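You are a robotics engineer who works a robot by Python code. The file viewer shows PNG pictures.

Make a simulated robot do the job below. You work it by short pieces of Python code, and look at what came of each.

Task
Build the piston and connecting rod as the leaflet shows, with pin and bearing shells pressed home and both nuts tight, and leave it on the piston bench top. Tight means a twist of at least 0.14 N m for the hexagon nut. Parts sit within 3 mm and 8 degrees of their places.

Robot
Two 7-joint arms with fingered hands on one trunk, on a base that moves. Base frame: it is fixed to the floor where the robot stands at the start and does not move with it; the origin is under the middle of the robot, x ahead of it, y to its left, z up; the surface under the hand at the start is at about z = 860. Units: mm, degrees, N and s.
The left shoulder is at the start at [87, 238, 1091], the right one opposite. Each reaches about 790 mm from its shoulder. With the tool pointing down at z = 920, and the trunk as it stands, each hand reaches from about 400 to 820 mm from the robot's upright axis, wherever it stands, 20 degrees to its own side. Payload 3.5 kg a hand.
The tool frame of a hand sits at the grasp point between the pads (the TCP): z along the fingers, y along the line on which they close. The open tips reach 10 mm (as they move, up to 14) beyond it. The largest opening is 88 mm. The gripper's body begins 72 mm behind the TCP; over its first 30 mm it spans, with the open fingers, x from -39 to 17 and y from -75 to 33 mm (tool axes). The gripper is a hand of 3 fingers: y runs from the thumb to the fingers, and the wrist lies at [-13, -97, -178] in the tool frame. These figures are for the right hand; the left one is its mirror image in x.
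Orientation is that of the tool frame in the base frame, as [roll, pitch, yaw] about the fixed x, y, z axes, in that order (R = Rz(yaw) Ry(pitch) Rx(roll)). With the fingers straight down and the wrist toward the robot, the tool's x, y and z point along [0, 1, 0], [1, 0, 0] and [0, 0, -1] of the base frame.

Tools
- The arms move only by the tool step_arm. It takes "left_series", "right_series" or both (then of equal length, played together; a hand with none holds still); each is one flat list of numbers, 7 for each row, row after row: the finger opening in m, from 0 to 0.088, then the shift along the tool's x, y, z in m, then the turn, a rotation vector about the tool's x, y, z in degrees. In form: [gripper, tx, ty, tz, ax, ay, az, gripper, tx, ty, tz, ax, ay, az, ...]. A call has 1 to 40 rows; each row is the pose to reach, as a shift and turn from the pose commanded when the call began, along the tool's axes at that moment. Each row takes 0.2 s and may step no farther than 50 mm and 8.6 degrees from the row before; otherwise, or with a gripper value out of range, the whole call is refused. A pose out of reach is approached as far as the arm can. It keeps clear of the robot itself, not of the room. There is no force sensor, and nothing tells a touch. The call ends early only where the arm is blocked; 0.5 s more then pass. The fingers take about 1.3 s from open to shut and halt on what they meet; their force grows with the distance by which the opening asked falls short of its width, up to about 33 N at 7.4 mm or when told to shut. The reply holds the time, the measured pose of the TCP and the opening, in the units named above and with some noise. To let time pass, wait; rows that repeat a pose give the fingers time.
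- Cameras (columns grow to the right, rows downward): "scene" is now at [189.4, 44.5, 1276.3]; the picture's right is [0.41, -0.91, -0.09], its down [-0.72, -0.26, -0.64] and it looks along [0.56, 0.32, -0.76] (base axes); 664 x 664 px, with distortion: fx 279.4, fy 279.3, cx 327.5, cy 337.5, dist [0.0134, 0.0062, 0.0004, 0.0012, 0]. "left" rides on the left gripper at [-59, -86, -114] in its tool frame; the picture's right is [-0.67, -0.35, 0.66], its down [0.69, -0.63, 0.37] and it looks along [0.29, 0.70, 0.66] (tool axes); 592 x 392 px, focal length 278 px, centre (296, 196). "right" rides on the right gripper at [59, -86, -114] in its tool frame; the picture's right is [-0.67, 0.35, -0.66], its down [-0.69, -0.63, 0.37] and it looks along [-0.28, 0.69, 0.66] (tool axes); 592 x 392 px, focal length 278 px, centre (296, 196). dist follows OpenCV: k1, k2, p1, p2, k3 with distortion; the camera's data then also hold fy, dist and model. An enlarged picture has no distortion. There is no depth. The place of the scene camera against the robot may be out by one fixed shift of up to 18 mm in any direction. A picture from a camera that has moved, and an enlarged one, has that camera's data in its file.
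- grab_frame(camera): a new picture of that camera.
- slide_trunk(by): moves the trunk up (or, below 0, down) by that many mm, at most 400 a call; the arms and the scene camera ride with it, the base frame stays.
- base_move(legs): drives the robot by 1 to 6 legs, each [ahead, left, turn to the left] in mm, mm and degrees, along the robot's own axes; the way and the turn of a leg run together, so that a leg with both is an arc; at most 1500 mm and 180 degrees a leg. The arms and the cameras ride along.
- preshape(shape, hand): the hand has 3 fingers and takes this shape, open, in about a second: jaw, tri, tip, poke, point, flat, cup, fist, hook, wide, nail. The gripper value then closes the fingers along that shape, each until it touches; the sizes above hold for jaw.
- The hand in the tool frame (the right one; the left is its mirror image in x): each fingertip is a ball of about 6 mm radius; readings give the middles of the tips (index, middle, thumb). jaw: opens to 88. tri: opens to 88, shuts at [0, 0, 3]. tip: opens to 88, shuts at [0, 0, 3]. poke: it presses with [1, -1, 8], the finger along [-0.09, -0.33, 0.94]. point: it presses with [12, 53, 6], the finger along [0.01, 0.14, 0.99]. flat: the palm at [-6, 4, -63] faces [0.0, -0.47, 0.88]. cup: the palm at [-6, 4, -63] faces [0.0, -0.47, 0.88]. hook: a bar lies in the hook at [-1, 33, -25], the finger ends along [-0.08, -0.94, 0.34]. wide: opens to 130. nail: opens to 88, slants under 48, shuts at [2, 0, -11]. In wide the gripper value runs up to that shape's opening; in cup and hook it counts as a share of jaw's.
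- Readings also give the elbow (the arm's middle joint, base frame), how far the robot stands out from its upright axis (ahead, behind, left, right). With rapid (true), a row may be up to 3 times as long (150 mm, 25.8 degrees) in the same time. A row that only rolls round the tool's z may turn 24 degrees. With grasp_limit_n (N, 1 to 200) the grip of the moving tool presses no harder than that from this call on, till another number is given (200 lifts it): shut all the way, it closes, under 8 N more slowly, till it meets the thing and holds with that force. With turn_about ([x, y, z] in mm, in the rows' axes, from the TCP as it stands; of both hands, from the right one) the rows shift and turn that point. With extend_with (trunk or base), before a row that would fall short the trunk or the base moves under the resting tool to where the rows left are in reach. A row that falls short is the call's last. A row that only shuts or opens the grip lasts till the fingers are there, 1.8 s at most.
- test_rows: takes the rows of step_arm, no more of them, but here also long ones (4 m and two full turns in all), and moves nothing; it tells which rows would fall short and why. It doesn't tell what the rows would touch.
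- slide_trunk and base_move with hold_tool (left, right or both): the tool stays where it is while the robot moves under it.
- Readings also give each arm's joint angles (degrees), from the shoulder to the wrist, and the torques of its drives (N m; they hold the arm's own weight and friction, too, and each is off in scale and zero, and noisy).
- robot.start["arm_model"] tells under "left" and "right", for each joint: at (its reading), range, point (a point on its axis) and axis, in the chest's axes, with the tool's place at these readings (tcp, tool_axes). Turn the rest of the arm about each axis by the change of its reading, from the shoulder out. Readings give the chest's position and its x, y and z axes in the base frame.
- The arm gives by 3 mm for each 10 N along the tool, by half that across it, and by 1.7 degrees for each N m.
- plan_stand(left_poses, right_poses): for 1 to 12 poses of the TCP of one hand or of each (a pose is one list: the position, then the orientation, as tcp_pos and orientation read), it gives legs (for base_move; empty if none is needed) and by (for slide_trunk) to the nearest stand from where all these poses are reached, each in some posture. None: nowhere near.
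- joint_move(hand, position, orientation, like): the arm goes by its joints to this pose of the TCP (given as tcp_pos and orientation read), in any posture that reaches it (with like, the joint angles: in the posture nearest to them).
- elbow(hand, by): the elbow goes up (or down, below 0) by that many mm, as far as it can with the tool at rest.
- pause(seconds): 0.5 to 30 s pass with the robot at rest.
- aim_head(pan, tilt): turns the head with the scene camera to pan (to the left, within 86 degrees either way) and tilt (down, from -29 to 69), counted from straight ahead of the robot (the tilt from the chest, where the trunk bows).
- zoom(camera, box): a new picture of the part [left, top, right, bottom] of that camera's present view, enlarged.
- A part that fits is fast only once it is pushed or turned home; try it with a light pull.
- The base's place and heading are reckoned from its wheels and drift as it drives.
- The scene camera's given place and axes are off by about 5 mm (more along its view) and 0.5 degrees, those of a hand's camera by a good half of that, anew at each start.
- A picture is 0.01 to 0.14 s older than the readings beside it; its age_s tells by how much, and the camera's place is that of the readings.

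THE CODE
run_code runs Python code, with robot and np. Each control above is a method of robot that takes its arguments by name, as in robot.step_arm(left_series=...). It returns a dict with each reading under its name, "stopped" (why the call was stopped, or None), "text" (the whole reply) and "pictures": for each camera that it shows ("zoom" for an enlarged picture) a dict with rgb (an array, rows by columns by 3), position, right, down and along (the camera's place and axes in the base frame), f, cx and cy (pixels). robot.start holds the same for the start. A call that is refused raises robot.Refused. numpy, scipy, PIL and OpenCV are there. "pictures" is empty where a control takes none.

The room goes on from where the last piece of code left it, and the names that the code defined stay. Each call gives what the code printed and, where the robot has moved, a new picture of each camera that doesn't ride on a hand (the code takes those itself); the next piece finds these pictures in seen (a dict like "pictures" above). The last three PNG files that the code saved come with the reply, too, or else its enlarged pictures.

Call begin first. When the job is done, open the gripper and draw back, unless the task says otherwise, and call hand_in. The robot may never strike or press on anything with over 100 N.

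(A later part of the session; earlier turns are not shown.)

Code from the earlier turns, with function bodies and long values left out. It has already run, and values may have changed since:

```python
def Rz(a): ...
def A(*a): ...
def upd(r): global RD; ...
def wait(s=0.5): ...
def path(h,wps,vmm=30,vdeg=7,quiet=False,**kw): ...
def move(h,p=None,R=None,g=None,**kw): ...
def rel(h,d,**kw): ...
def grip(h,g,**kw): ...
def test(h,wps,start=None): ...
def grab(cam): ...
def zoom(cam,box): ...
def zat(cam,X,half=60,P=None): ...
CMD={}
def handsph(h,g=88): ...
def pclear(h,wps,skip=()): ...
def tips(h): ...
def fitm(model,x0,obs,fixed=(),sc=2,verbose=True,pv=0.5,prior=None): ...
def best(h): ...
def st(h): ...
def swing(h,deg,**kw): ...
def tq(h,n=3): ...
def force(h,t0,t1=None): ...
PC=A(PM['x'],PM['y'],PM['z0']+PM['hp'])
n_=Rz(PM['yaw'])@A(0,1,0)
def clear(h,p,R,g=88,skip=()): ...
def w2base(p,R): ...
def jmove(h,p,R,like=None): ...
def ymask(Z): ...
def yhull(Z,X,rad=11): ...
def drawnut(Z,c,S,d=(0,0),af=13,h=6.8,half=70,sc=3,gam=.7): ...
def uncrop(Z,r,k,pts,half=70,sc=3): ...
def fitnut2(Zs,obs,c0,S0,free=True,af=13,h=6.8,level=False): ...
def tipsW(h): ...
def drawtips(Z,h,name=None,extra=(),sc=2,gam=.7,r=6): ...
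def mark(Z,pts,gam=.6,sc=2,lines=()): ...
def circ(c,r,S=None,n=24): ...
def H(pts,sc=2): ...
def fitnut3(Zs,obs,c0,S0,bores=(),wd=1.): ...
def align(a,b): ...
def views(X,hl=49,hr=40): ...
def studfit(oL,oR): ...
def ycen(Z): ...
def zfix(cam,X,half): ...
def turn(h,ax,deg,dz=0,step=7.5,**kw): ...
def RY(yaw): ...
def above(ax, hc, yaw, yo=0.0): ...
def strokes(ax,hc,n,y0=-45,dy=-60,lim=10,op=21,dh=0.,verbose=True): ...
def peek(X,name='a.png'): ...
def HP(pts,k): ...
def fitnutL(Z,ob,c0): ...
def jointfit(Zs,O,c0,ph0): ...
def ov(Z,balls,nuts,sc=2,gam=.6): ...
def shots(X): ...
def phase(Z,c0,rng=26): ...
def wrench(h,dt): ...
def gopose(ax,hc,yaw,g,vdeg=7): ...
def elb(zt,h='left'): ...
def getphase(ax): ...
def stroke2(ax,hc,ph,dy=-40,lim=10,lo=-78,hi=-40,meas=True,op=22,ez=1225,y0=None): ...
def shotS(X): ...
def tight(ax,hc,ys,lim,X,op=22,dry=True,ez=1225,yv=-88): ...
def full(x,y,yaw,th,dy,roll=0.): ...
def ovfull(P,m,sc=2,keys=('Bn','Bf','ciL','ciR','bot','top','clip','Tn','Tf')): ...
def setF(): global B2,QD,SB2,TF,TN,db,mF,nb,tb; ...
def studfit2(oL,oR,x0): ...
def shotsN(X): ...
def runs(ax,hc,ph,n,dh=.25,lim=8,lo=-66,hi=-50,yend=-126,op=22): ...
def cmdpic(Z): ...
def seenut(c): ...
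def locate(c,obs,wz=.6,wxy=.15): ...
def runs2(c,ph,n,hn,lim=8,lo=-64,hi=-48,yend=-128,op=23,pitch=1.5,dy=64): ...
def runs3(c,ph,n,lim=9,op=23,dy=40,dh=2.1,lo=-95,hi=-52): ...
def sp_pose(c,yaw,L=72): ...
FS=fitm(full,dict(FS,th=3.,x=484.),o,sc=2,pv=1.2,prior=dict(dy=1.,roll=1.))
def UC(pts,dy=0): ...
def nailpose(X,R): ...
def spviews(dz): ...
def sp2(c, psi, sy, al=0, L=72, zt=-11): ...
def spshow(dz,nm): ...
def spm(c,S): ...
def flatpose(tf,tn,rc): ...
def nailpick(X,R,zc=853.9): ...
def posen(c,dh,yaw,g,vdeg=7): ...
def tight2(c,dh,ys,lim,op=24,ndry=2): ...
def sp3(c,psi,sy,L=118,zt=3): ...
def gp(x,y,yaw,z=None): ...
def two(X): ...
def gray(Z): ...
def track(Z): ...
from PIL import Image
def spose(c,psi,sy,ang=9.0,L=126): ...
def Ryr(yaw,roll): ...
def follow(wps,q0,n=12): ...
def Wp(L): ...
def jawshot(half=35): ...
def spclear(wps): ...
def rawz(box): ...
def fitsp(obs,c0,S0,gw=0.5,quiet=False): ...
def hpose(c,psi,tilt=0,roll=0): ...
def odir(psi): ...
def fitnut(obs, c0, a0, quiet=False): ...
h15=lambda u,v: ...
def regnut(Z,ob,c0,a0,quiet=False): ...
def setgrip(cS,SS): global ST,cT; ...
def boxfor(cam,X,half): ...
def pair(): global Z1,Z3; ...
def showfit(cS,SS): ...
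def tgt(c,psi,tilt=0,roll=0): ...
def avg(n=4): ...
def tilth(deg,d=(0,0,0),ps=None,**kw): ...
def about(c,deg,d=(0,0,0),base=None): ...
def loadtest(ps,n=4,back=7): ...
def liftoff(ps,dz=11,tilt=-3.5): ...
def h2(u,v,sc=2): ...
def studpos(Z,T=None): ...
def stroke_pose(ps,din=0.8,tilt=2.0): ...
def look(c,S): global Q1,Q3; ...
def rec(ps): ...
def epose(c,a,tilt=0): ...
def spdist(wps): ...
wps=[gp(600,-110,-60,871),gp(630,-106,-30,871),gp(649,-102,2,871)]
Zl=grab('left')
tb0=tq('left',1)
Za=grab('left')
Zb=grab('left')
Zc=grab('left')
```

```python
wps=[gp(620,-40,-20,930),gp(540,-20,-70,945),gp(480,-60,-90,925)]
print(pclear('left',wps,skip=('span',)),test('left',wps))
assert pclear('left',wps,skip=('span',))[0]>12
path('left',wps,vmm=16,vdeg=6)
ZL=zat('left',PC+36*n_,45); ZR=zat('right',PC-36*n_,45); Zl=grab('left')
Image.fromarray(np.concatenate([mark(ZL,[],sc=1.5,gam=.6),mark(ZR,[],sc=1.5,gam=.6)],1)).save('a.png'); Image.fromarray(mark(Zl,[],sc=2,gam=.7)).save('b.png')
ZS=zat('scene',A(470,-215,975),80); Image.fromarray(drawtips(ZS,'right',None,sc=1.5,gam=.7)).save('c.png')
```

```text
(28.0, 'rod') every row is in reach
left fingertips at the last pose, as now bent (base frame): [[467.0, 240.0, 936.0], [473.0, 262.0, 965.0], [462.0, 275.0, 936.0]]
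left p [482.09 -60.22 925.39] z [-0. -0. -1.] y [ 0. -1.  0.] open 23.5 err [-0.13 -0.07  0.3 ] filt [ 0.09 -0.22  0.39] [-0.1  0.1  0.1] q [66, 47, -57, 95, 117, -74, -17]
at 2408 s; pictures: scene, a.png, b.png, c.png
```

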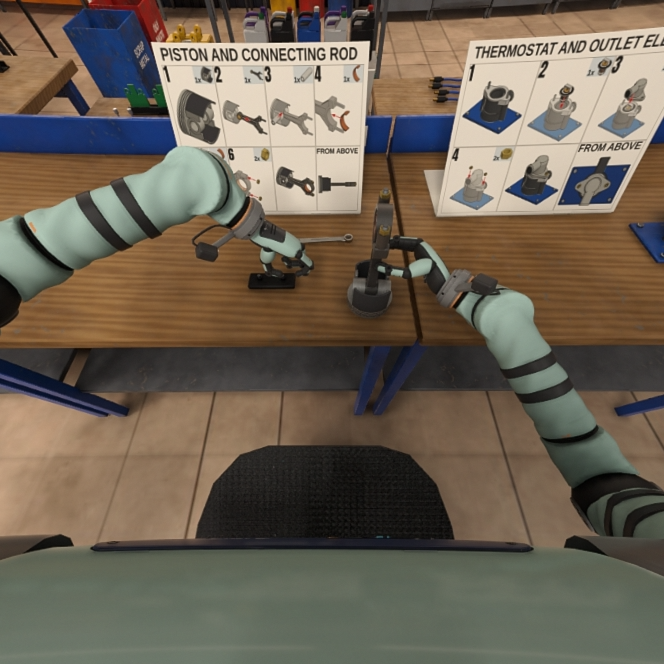

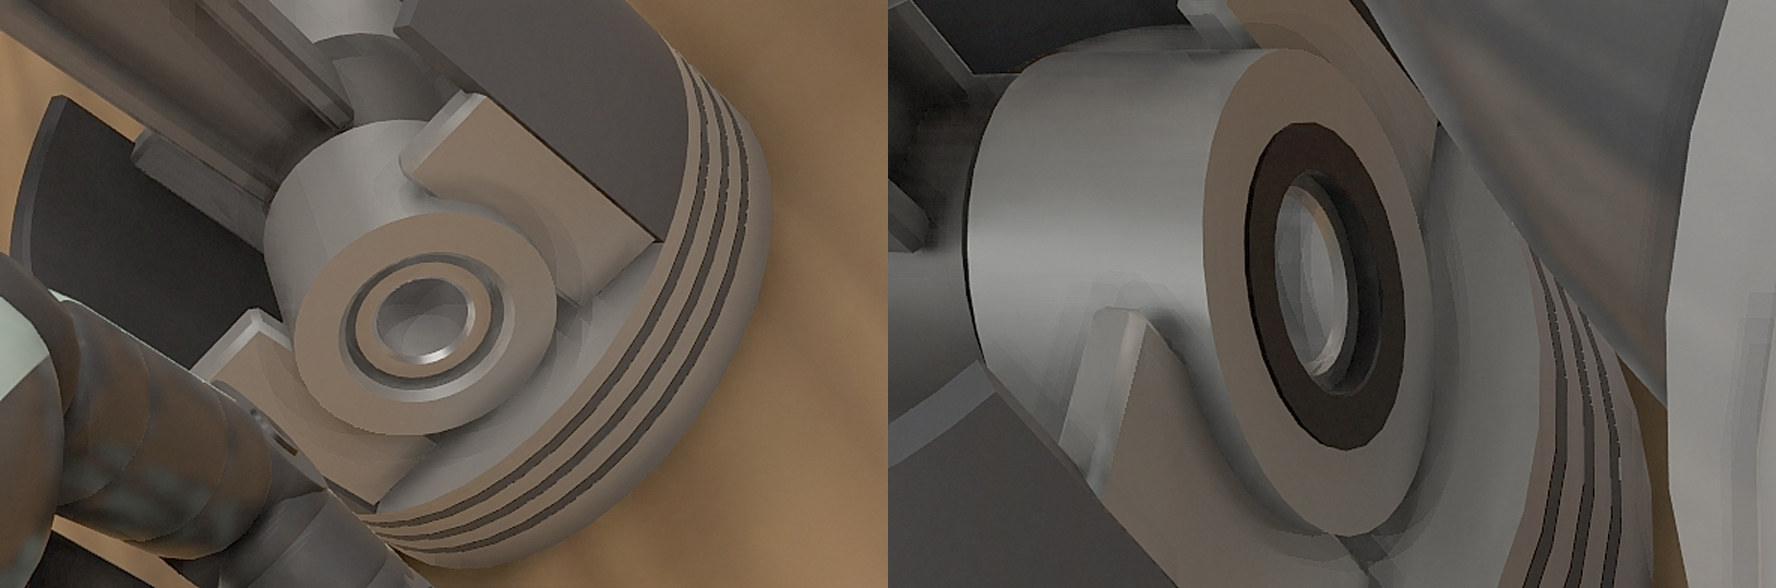

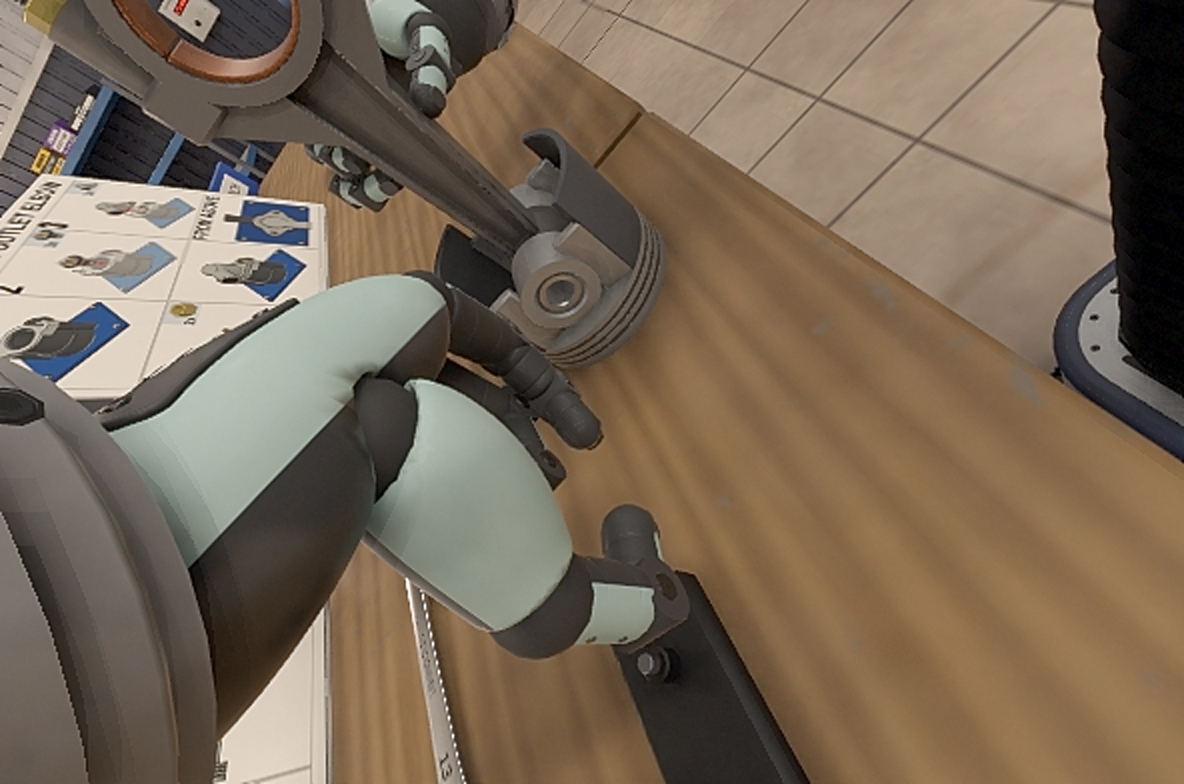

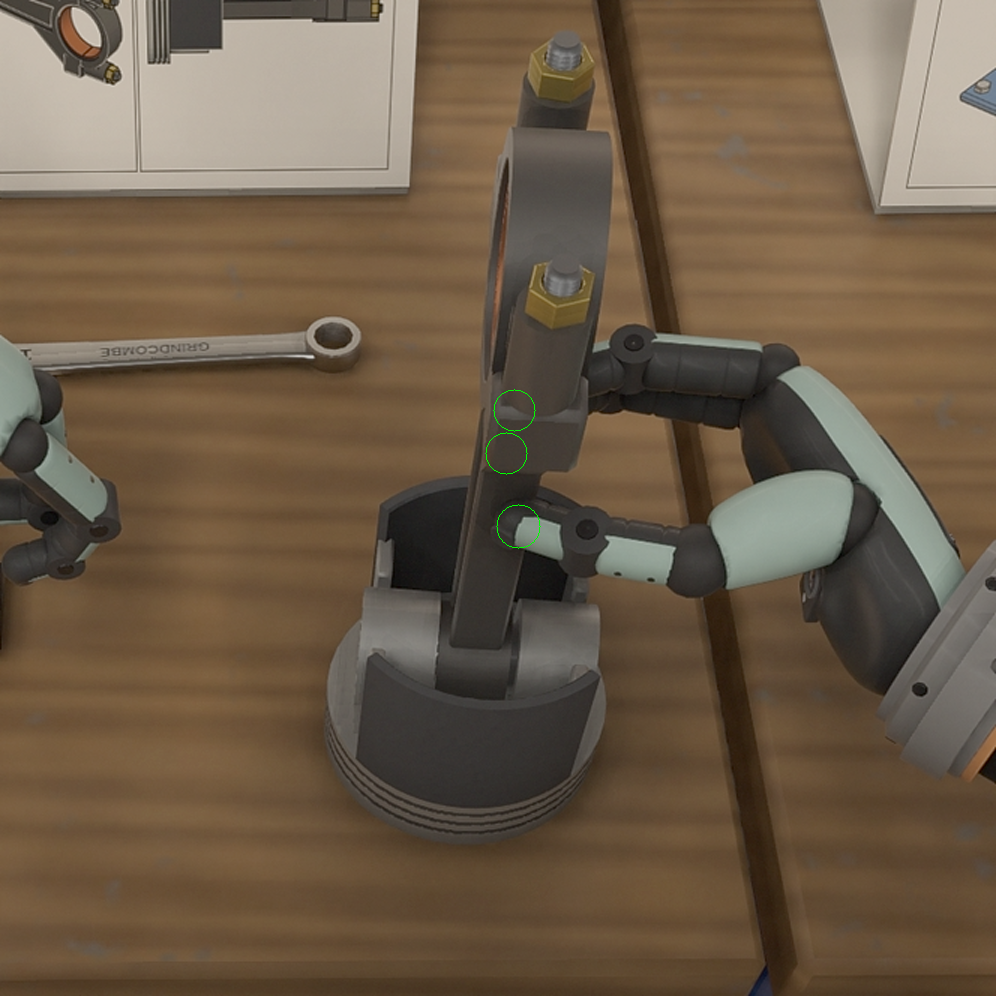

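```python
import inspect
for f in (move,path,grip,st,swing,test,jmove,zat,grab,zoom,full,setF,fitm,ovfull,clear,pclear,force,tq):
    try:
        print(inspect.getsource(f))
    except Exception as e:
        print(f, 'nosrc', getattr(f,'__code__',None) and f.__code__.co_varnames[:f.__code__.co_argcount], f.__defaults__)
st('left'); st('right')
print(FS)
```

```text
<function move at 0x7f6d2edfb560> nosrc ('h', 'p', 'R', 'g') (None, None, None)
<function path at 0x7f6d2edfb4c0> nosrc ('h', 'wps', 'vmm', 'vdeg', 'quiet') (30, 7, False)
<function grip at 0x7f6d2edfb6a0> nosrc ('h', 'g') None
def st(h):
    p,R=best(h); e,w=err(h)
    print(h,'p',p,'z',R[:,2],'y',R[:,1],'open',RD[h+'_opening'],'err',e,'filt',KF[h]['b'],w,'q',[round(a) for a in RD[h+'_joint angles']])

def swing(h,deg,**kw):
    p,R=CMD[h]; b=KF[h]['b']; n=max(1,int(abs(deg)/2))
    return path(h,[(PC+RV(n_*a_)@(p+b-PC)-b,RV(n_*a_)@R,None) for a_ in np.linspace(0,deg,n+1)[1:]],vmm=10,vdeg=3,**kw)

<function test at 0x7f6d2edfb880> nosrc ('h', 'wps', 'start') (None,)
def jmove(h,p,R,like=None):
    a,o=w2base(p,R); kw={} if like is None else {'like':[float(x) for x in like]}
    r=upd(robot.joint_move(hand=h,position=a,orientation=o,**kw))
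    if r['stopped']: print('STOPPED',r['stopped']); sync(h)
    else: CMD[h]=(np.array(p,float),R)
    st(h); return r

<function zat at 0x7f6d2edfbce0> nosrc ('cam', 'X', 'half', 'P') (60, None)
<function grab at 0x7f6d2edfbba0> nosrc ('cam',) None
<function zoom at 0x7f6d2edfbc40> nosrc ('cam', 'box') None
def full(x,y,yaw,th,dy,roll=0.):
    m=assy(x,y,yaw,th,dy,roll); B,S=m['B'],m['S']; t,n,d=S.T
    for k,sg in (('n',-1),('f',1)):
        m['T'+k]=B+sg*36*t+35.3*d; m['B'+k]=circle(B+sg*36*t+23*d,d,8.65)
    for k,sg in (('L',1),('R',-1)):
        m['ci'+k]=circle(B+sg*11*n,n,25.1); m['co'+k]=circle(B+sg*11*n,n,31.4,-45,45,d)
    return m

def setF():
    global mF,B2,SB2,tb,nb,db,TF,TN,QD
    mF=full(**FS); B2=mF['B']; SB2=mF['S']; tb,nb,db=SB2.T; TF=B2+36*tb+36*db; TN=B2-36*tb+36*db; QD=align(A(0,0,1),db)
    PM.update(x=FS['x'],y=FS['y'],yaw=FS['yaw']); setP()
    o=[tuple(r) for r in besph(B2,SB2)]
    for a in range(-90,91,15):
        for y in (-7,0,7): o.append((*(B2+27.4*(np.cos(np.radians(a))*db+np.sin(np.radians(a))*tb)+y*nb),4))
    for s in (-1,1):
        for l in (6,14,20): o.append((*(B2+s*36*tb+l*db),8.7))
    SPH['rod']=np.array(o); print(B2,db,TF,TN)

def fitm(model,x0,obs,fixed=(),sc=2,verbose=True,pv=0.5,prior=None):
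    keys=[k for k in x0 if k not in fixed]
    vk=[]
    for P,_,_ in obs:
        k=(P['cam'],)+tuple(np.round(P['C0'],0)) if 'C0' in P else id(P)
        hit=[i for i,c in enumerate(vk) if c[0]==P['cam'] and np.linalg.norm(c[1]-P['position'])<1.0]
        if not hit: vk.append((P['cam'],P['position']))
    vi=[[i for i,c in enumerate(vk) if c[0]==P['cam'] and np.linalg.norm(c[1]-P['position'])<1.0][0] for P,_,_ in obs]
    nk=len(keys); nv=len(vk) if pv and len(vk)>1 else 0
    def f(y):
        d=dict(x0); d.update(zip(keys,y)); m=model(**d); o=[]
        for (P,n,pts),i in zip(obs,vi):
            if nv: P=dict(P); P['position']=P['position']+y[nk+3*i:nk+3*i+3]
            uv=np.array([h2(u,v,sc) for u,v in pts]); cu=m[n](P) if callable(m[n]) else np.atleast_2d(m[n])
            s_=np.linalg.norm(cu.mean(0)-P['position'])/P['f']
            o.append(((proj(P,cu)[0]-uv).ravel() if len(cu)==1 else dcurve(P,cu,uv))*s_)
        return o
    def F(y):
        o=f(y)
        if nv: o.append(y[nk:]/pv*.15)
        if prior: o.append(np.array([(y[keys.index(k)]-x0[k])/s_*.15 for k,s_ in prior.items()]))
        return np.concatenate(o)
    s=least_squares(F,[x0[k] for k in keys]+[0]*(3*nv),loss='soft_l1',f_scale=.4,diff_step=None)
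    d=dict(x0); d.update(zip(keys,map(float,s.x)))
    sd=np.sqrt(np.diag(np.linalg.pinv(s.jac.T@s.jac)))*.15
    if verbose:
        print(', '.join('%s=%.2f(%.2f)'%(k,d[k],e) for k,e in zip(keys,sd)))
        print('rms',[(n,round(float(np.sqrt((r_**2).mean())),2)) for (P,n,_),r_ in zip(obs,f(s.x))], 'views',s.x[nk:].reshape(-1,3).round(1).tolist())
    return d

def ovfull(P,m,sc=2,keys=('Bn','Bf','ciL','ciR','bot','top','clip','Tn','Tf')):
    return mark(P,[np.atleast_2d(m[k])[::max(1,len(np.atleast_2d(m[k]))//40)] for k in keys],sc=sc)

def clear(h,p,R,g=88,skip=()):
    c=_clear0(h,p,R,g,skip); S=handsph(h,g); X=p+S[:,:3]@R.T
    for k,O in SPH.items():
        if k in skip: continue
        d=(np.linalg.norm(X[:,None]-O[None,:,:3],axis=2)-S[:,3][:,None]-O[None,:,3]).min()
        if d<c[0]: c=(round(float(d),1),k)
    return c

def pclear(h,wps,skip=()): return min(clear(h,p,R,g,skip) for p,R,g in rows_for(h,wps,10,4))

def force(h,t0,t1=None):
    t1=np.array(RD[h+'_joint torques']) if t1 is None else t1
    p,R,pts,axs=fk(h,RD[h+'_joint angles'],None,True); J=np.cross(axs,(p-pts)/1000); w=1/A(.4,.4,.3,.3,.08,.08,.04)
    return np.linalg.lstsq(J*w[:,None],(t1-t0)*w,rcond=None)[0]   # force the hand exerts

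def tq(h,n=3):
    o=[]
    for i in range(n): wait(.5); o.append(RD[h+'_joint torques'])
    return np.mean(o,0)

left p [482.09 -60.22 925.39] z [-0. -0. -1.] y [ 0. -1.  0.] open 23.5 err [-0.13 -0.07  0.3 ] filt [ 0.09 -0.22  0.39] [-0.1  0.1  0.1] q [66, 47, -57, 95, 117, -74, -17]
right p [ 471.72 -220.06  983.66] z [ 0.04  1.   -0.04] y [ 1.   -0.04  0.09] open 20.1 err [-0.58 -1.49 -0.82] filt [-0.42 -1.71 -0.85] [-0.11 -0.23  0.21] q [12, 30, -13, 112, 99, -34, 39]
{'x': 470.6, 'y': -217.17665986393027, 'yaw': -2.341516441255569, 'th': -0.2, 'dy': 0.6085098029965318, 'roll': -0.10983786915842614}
at 2408 s; pictures: none, as the robot has not moved
```

```python
p,R=CMD['left']
wps=[(A(478,-40,1040),R,None),(A(450,250,1050),R,None)]
print(test('left',wps))
path('left',wps,vmm=30)
st('left'); st('right')
Z=zat('scene',A(480,-150,930),110)
```

```text
every row is in reach
left fingertips at the last pose, as now bent (base frame): [[380.0, 539.0, 1061.0], [385.0, 561.0, 1090.0], [374.0, 575.0, 1061.0]]
left p [ 450.07  249.68 1050.88] z [-0. -0. -1.] y [ 0. -1.  0.] open 23.5 err [ 0.06 -0.34  1.  ] filt [ 0.07 -0.32  0.88] [-0.1  0.1  0.2] q [58, 88, -43, 87, 162, -103, -43]
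left p [ 450.07  249.68 1050.88] z [-0. -0. -1.] y [ 0. -1.  0.] open 23.5 err [ 0.06 -0.34  1.  ] filt [ 0.07 -0.32  0.88] [-0.1  0.1  0.2] q [58, 88, -43, 87, 162, -103, -43]
right p [ 471.52 -219.96  983.95] z [ 0.04  1.   -0.04] y [ 1.   -0.04  0.09] open 20.1 err [-1.07 -1.4   0.08] filt [-0.62 -1.61 -0.57] [-0.2  -0.19  0.2 ] q [13, 30, -13, 112, 99, -34, 39]
at 2412 s; pictures: scene, 4662_zoom.png
```

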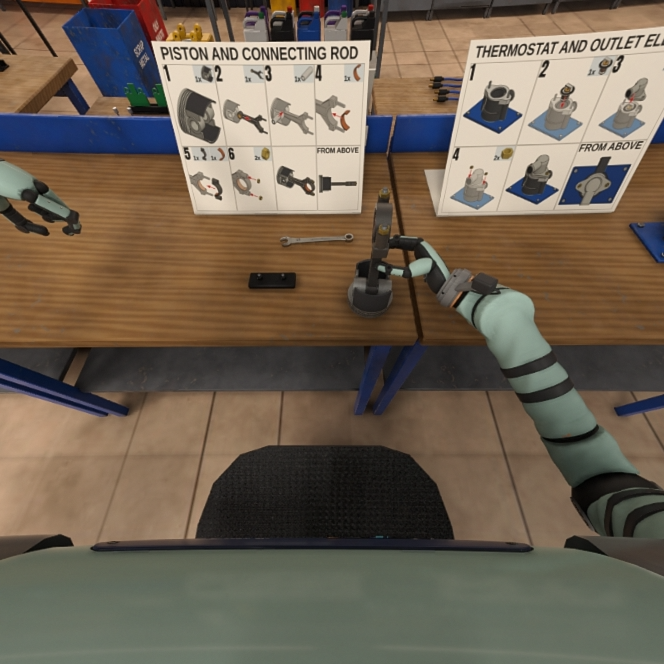

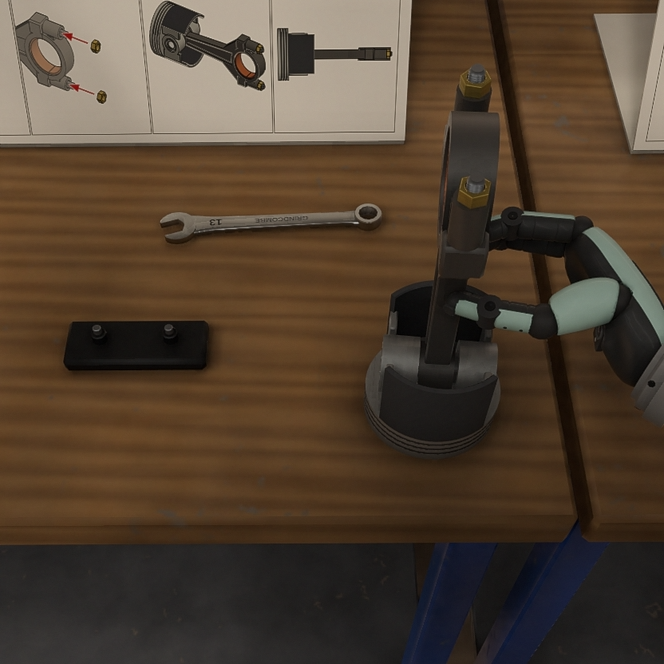

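```python
Za=zat('scene',A(470,-217,965),95)
Pr=grab('right')
Zb=zat('right',A(470,-217,960),90)
m=full(**FS)
print(m.keys())
ovfull(Za,m); ovfull(Zb,m)
S=handsph('right',20); print(S.round(0).tolist())
print(tips('right'))
```

```text
dict_keys(['bot', 'top', 'k0', 'k1', 'k2', 'k3', 'Lo', 'Li', 'Ri', 'Ro', 'Lib', 'Lob', 'clip', 'clipo', 'biL', 'boL', 'cnL', 'cfL', 'biR', 'boR', 'cnR', 'cfR', 'Sn', 'Tn', 'Fn', 'Sf', 'Tf', 'Ff', 'B', 'S', 'c', 'Bn', 'Bf', 'ciL', 'coL', 'ciR', 'coR'])
[[5.0, 16.0, 2.0, 8.0], [-9.0, 16.0, 3.0, 8.0], [0.0, -16.0, 1.0, 8.0], [5.0, 19.0, -15.0, 10.0], [-10.0, 19.0, -15.0, 10.0], [0.0, -16.0, -18.0, 10.0], [7.0, 40.0, -38.0, 12.0], [-12.0, 40.0, -38.0, 12.0], [0.0, -30.0, -40.0, 14.0], [5.0, 35.0, -60.0, 14.0], [-14.0, 35.0, -60.0, 14.0], [-3.0, -40.0, -62.0, 18.0], [-22.0, -55.0, -90.0, 20.0], [0.0, -55.0, -90.0, 20.0], [-22.0, -20.0, -90.0, 20.0], [0.0, -20.0, -90.0, 20.0], [-22.0, 12.0, -90.0, 20.0], [0.0, 12.0, -90.0, 20.0], [-13.0, -97.0, -178.0, 48.0], [-13.0, -79.0, -154.0, 48.0], [-13.0, -61.0, -130.0, 48.0], [-13.0, -43.0, -106.0, 48.0], [65.0, -100.0, -130.0, 32.0], [35.0, -80.0, -135.0, 22.0]]
[[  5.6  16.4   2.5]
 [-10.6  15.1   3. ]
 [ -1.1 -16.9   2.1]]
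at 2412 s; pictures: 4665_zoom.png, 4668_zoom.png
```

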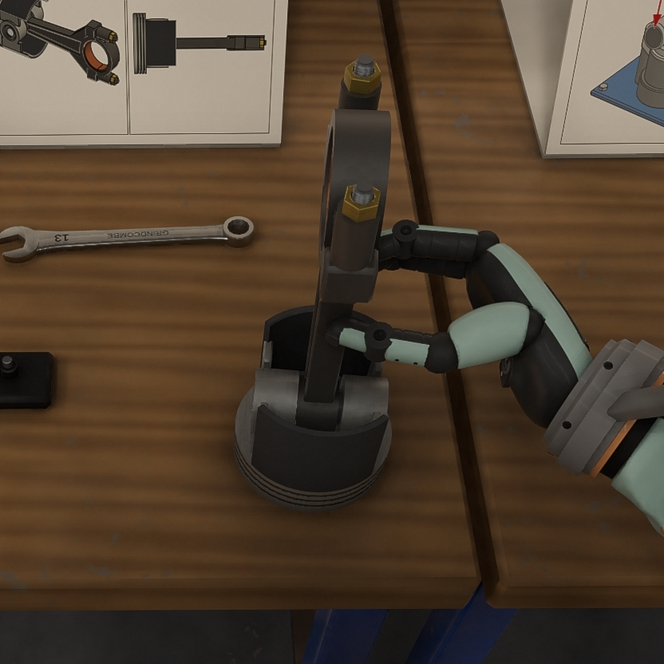

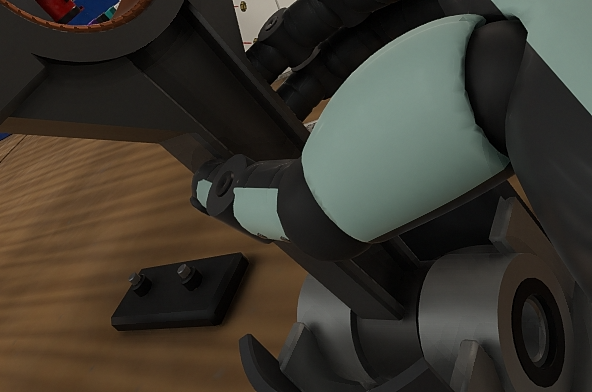

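```python
im=ovfull(Za,m); print(type(im))
im.save('ov1.png')
ovfull(Zb,m).save('ov2.png')
```

```text
<class 'numpy.ndarray'>
Traceback (most recent call last):
  File "code403", line 2, in <module>
    im.save('ov1.png')
    ^^^^^^^
AttributeError: 'numpy.ndarray' object has no attribute 'save'. Did you mean: 'ravel'?
at 2412 s; pictures: none, as the robot has not moved
```

```python
def sv(a,n): Image.fromarray(np.asarray(a).astype(np.uint8)).save(n)
sv(ovfull(Za,m),'ov1.png'); sv(ovfull(Zb,m),'ov2.png')
print(ovfull(Za,m).shape)
```

```text
(1328, 1328, 3)
at 2412 s; pictures: ov1.png, ov2.png
```

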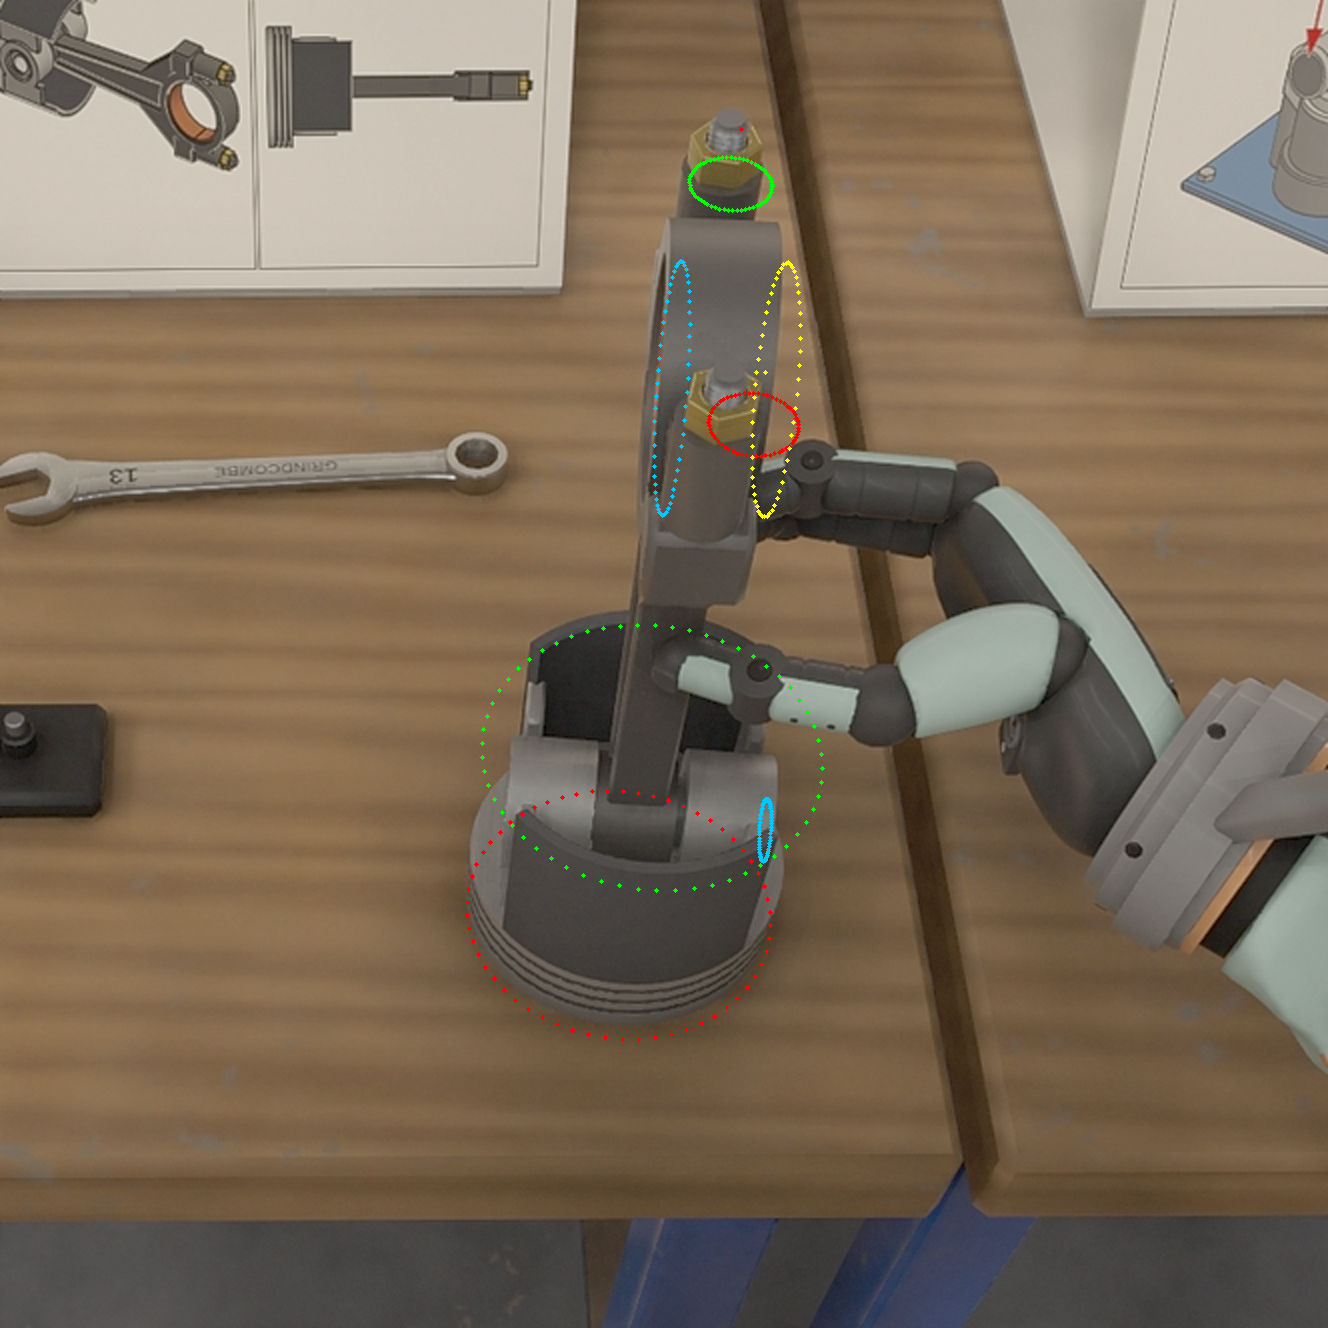

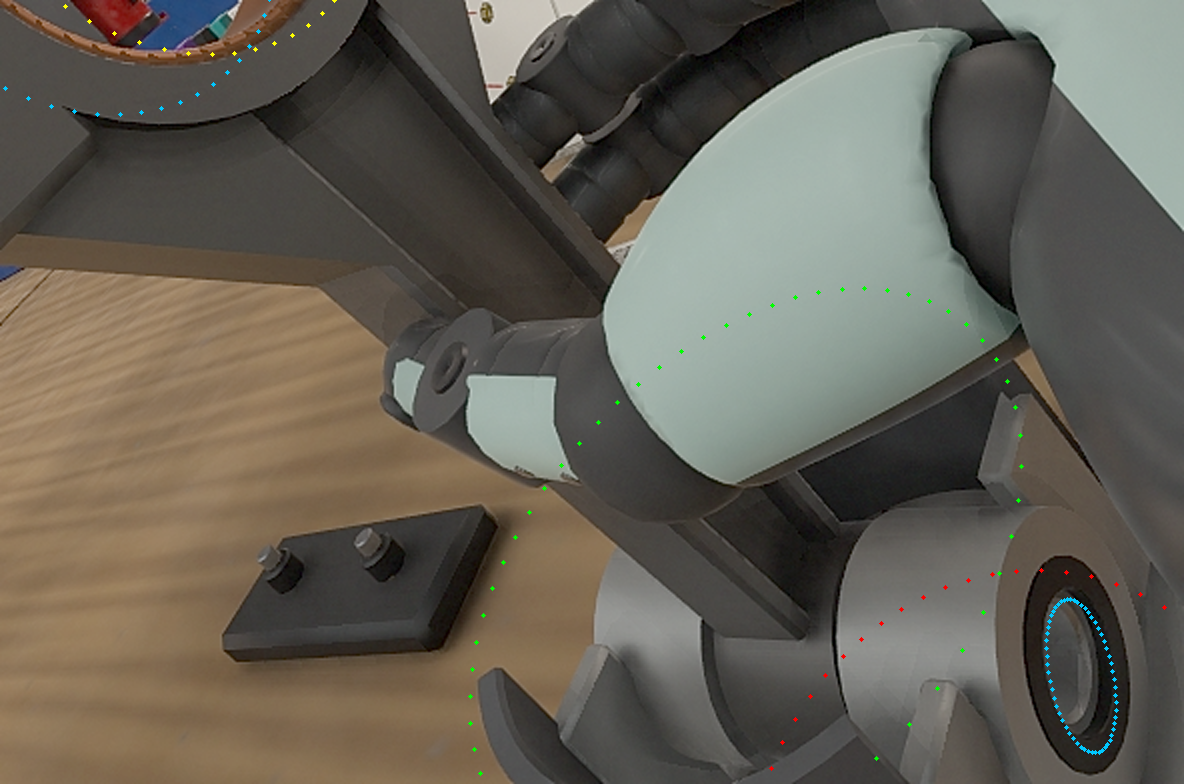

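```python
grip('right',27)
st('right')
p,R=CMD['right']; pb,Rb=best('right')
print(p,pb)
nY=Rz(-5.8)@A(0,1,0)
Z=zat('scene',A(470,-217,965),70)
```

```text
right p [ 471.44 -219.97  984.3 ] z [ 0.05  1.   -0.04] y [ 0.99 -0.05  0.09] open 28.7 err [-0.91 -1.63  0.58] filt [-0.7  -1.62 -0.22] [-0.27 -0.04 -0.4 ] q [12, 30, -13, 112, 97, -33, 40]
right p [ 471.44 -219.97  984.3 ] z [ 0.05  1.   -0.04] y [ 0.99 -0.05  0.09] open 28.7 err [-0.91 -1.63  0.58] filt [-0.7  -1.62 -0.22] [-0.27 -0.04 -0.4 ] q [12, 30, -13, 112, 97, -33, 40]
[ 472.14 -218.35  984.52] [ 471.44 -219.97  984.3 ]
at 2413 s; pictures: scene, 4671_zoom.png
```

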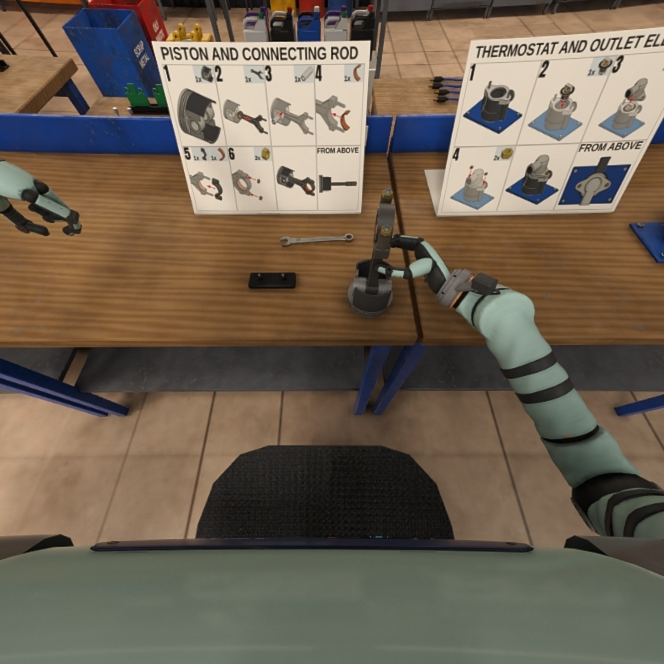

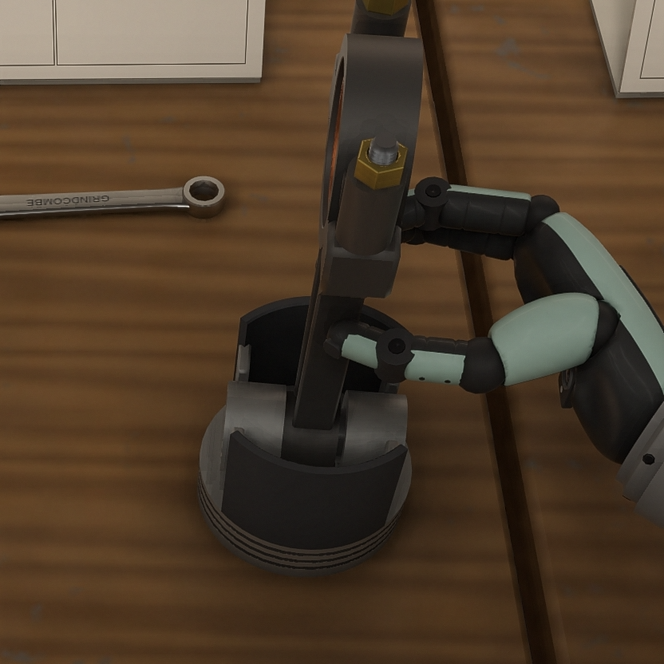

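```python
p,R=CMD['right']
R2=Rz(-3)@R
path('right',[(p+nY*7.5,R2,None)],vmm=3,vdeg=1.5)
Z1=zat('scene',A(470,-217,975),50)
grip('right',0,grasp_limit_n=6)
wait(.5); st('right')
grip('right',0,grasp_limit_n=28)
wait(.5); st('right')
Z2=zat('scene',A(470,-217,965),95)
Zb=zat('right',A(470,-217,960),90)
print(tips('right'))
```

```text
right p [ 472.26 -212.5   984.17] z [ 0.1   0.99 -0.04] y [ 0.99 -0.1   0.09] open 28.7 err [-0.49 -1.58 -0.62] filt [-0.64 -1.61 -0.34] [-0.23 -0.28 -0.2 ] q [12, 28, -14, 114, 88, -30, 45]
right p [ 472.2  -212.53  984.09] z [ 0.1   0.99 -0.04] y [ 0.99 -0.1   0.09] open 19.3 err [-0.82 -1.72 -0.62] filt [-0.7  -1.64 -0.43] [-0.23 -0.28 -0.2 ] q [12, 28, -14, 114, 88, -30, 45]
right p [ 472.2  -212.53  984.09] z [ 0.1   0.99 -0.04] y [ 0.99 -0.1   0.09] open 17.2 err [-0.69 -1.54 -0.62] filt [-0.7  -1.64 -0.43] [-0.23 -0.28 -0.2 ] q [12, 28, -14, 114, 88, -30, 45]
right p [ 472.25 -212.45  984.  ] z [ 0.1   0.99 -0.04] y [ 0.99 -0.1   0.09] open 15.8 err [-0.55 -1.36 -0.72] filt [-0.65 -1.56 -0.52] [-0.23 -0.28 -0.2 ] q [12, 28, -14, 114, 88, -30, 45]
right p [ 472.25 -212.45  984.  ] z [ 0.1   0.99 -0.04] y [ 0.99 -0.1   0.09] open 13.8 err [-0.57 -1.46 -0.62] filt [-0.65 -1.56 -0.52] [-0.23 -0.28 -0.2 ] q [12, 28, -14, 114, 88, -30, 45]
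[[  4.5  11.6   3. ]
 [ -9.7  12.1   3.7]
 [  0.4 -20.6   3.2]]
at 2417 s; pictures: scene, 4675_zoom.png, 4681_zoom.png, 4683_zoom.png
```

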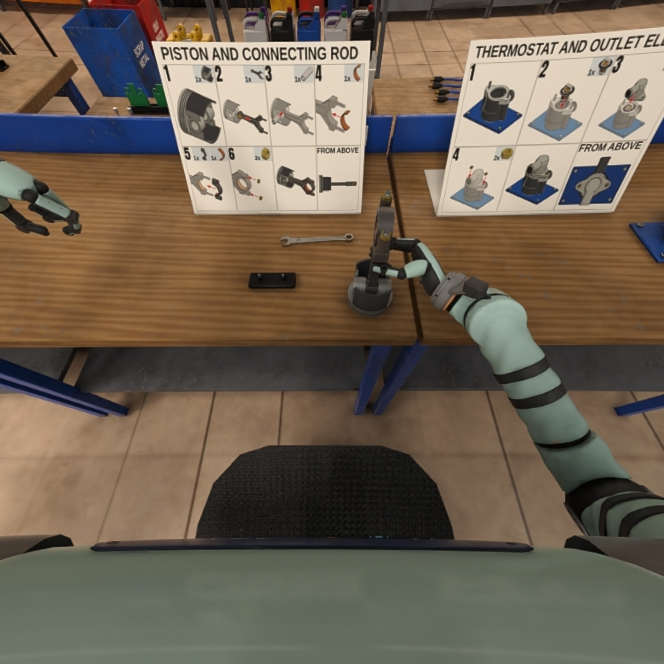

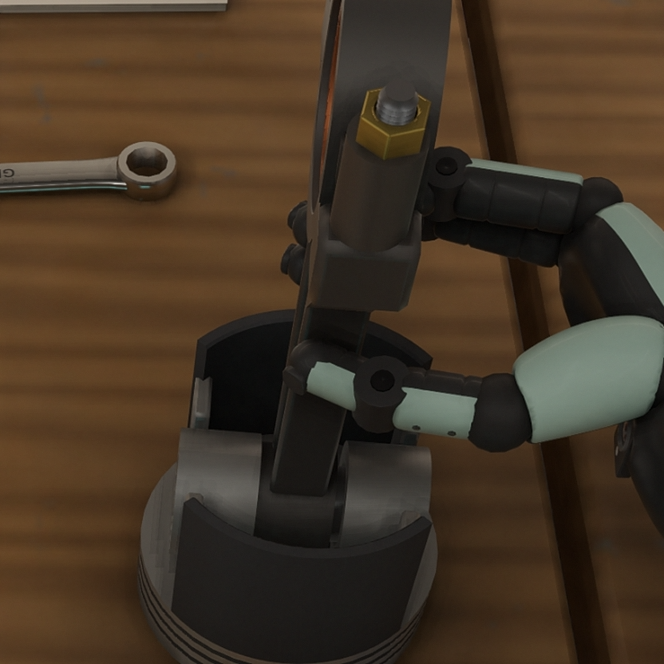

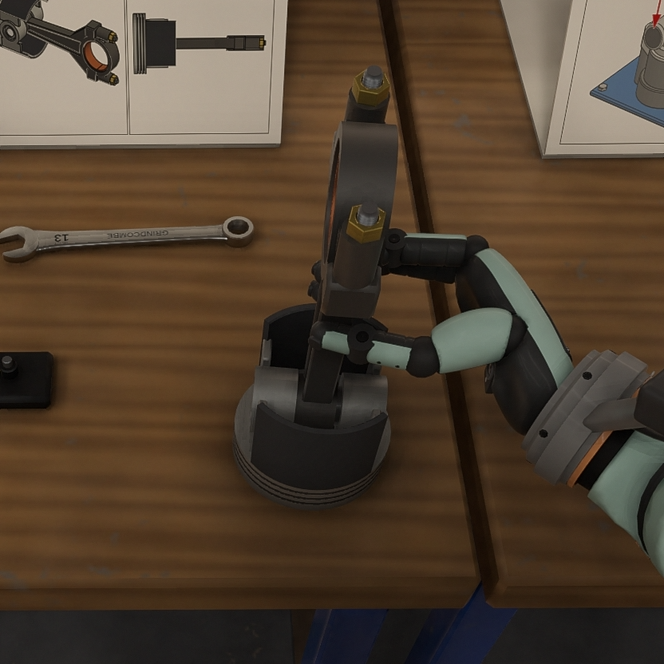

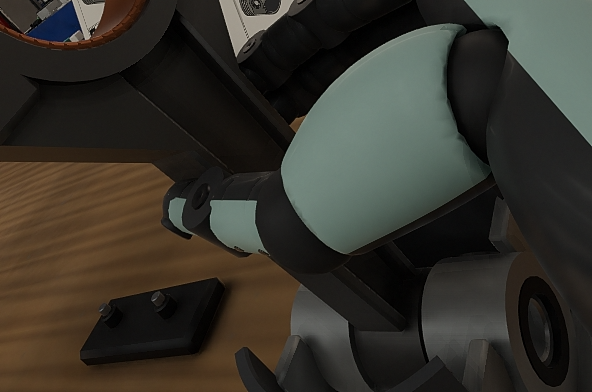

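```python
FS.update(x=471.0,y=-216.8,yaw=-6.0,th=0.,dy=0.6,roll=0.); setF(); print(PC,n_)
swing('right',2.9)
wait(.5); st('right'); print(tips('right'))
Z2=zat('scene',A(470,-217,965),95)
Zb=zat('right',A(470,-217,960),90)
m=full(**FS)
Z2c=dict(Z2); 
sv(ovfull(Z2,m),'ov1.png'); sv(ovfull(Zb,m),'ov2.png')
```

```text
[ 471.06 -216.2  1048.49] [0. 0. 1.] [ 506.87 -219.97 1084.49] [ 435.26 -212.44 1084.49]
[ 471.   -216.8   899.29] [0.1  0.99 0.  ]
right p [ 476.62 -212.6   983.93] z [ 0.1   0.99 -0.04] y [ 0.99 -0.09  0.04] open 13.8 err [-0.29 -0.63 -0.27] filt [-0.54 -1.27 -0.44] [-0.15 -0.26 -0.14] q [13, 29, -14, 114, 85, -31, 52]
right p [ 476.62 -212.6   983.93] z [ 0.1   0.99 -0.04] y [ 0.99 -0.09  0.04] open 13.8 err [-0.41 -0.71 -0.27] filt [-0.54 -1.27 -0.44] [-0.15 -0.26 -0.14] q [13, 29, -14, 114, 85, -31, 52]
[[  4.5  11.6   3. ]
 [ -9.7  12.1   3.7]
 [  0.4 -20.6   3.2]]
at 2418 s; pictures: scene, ov1.png, ov2.png
```

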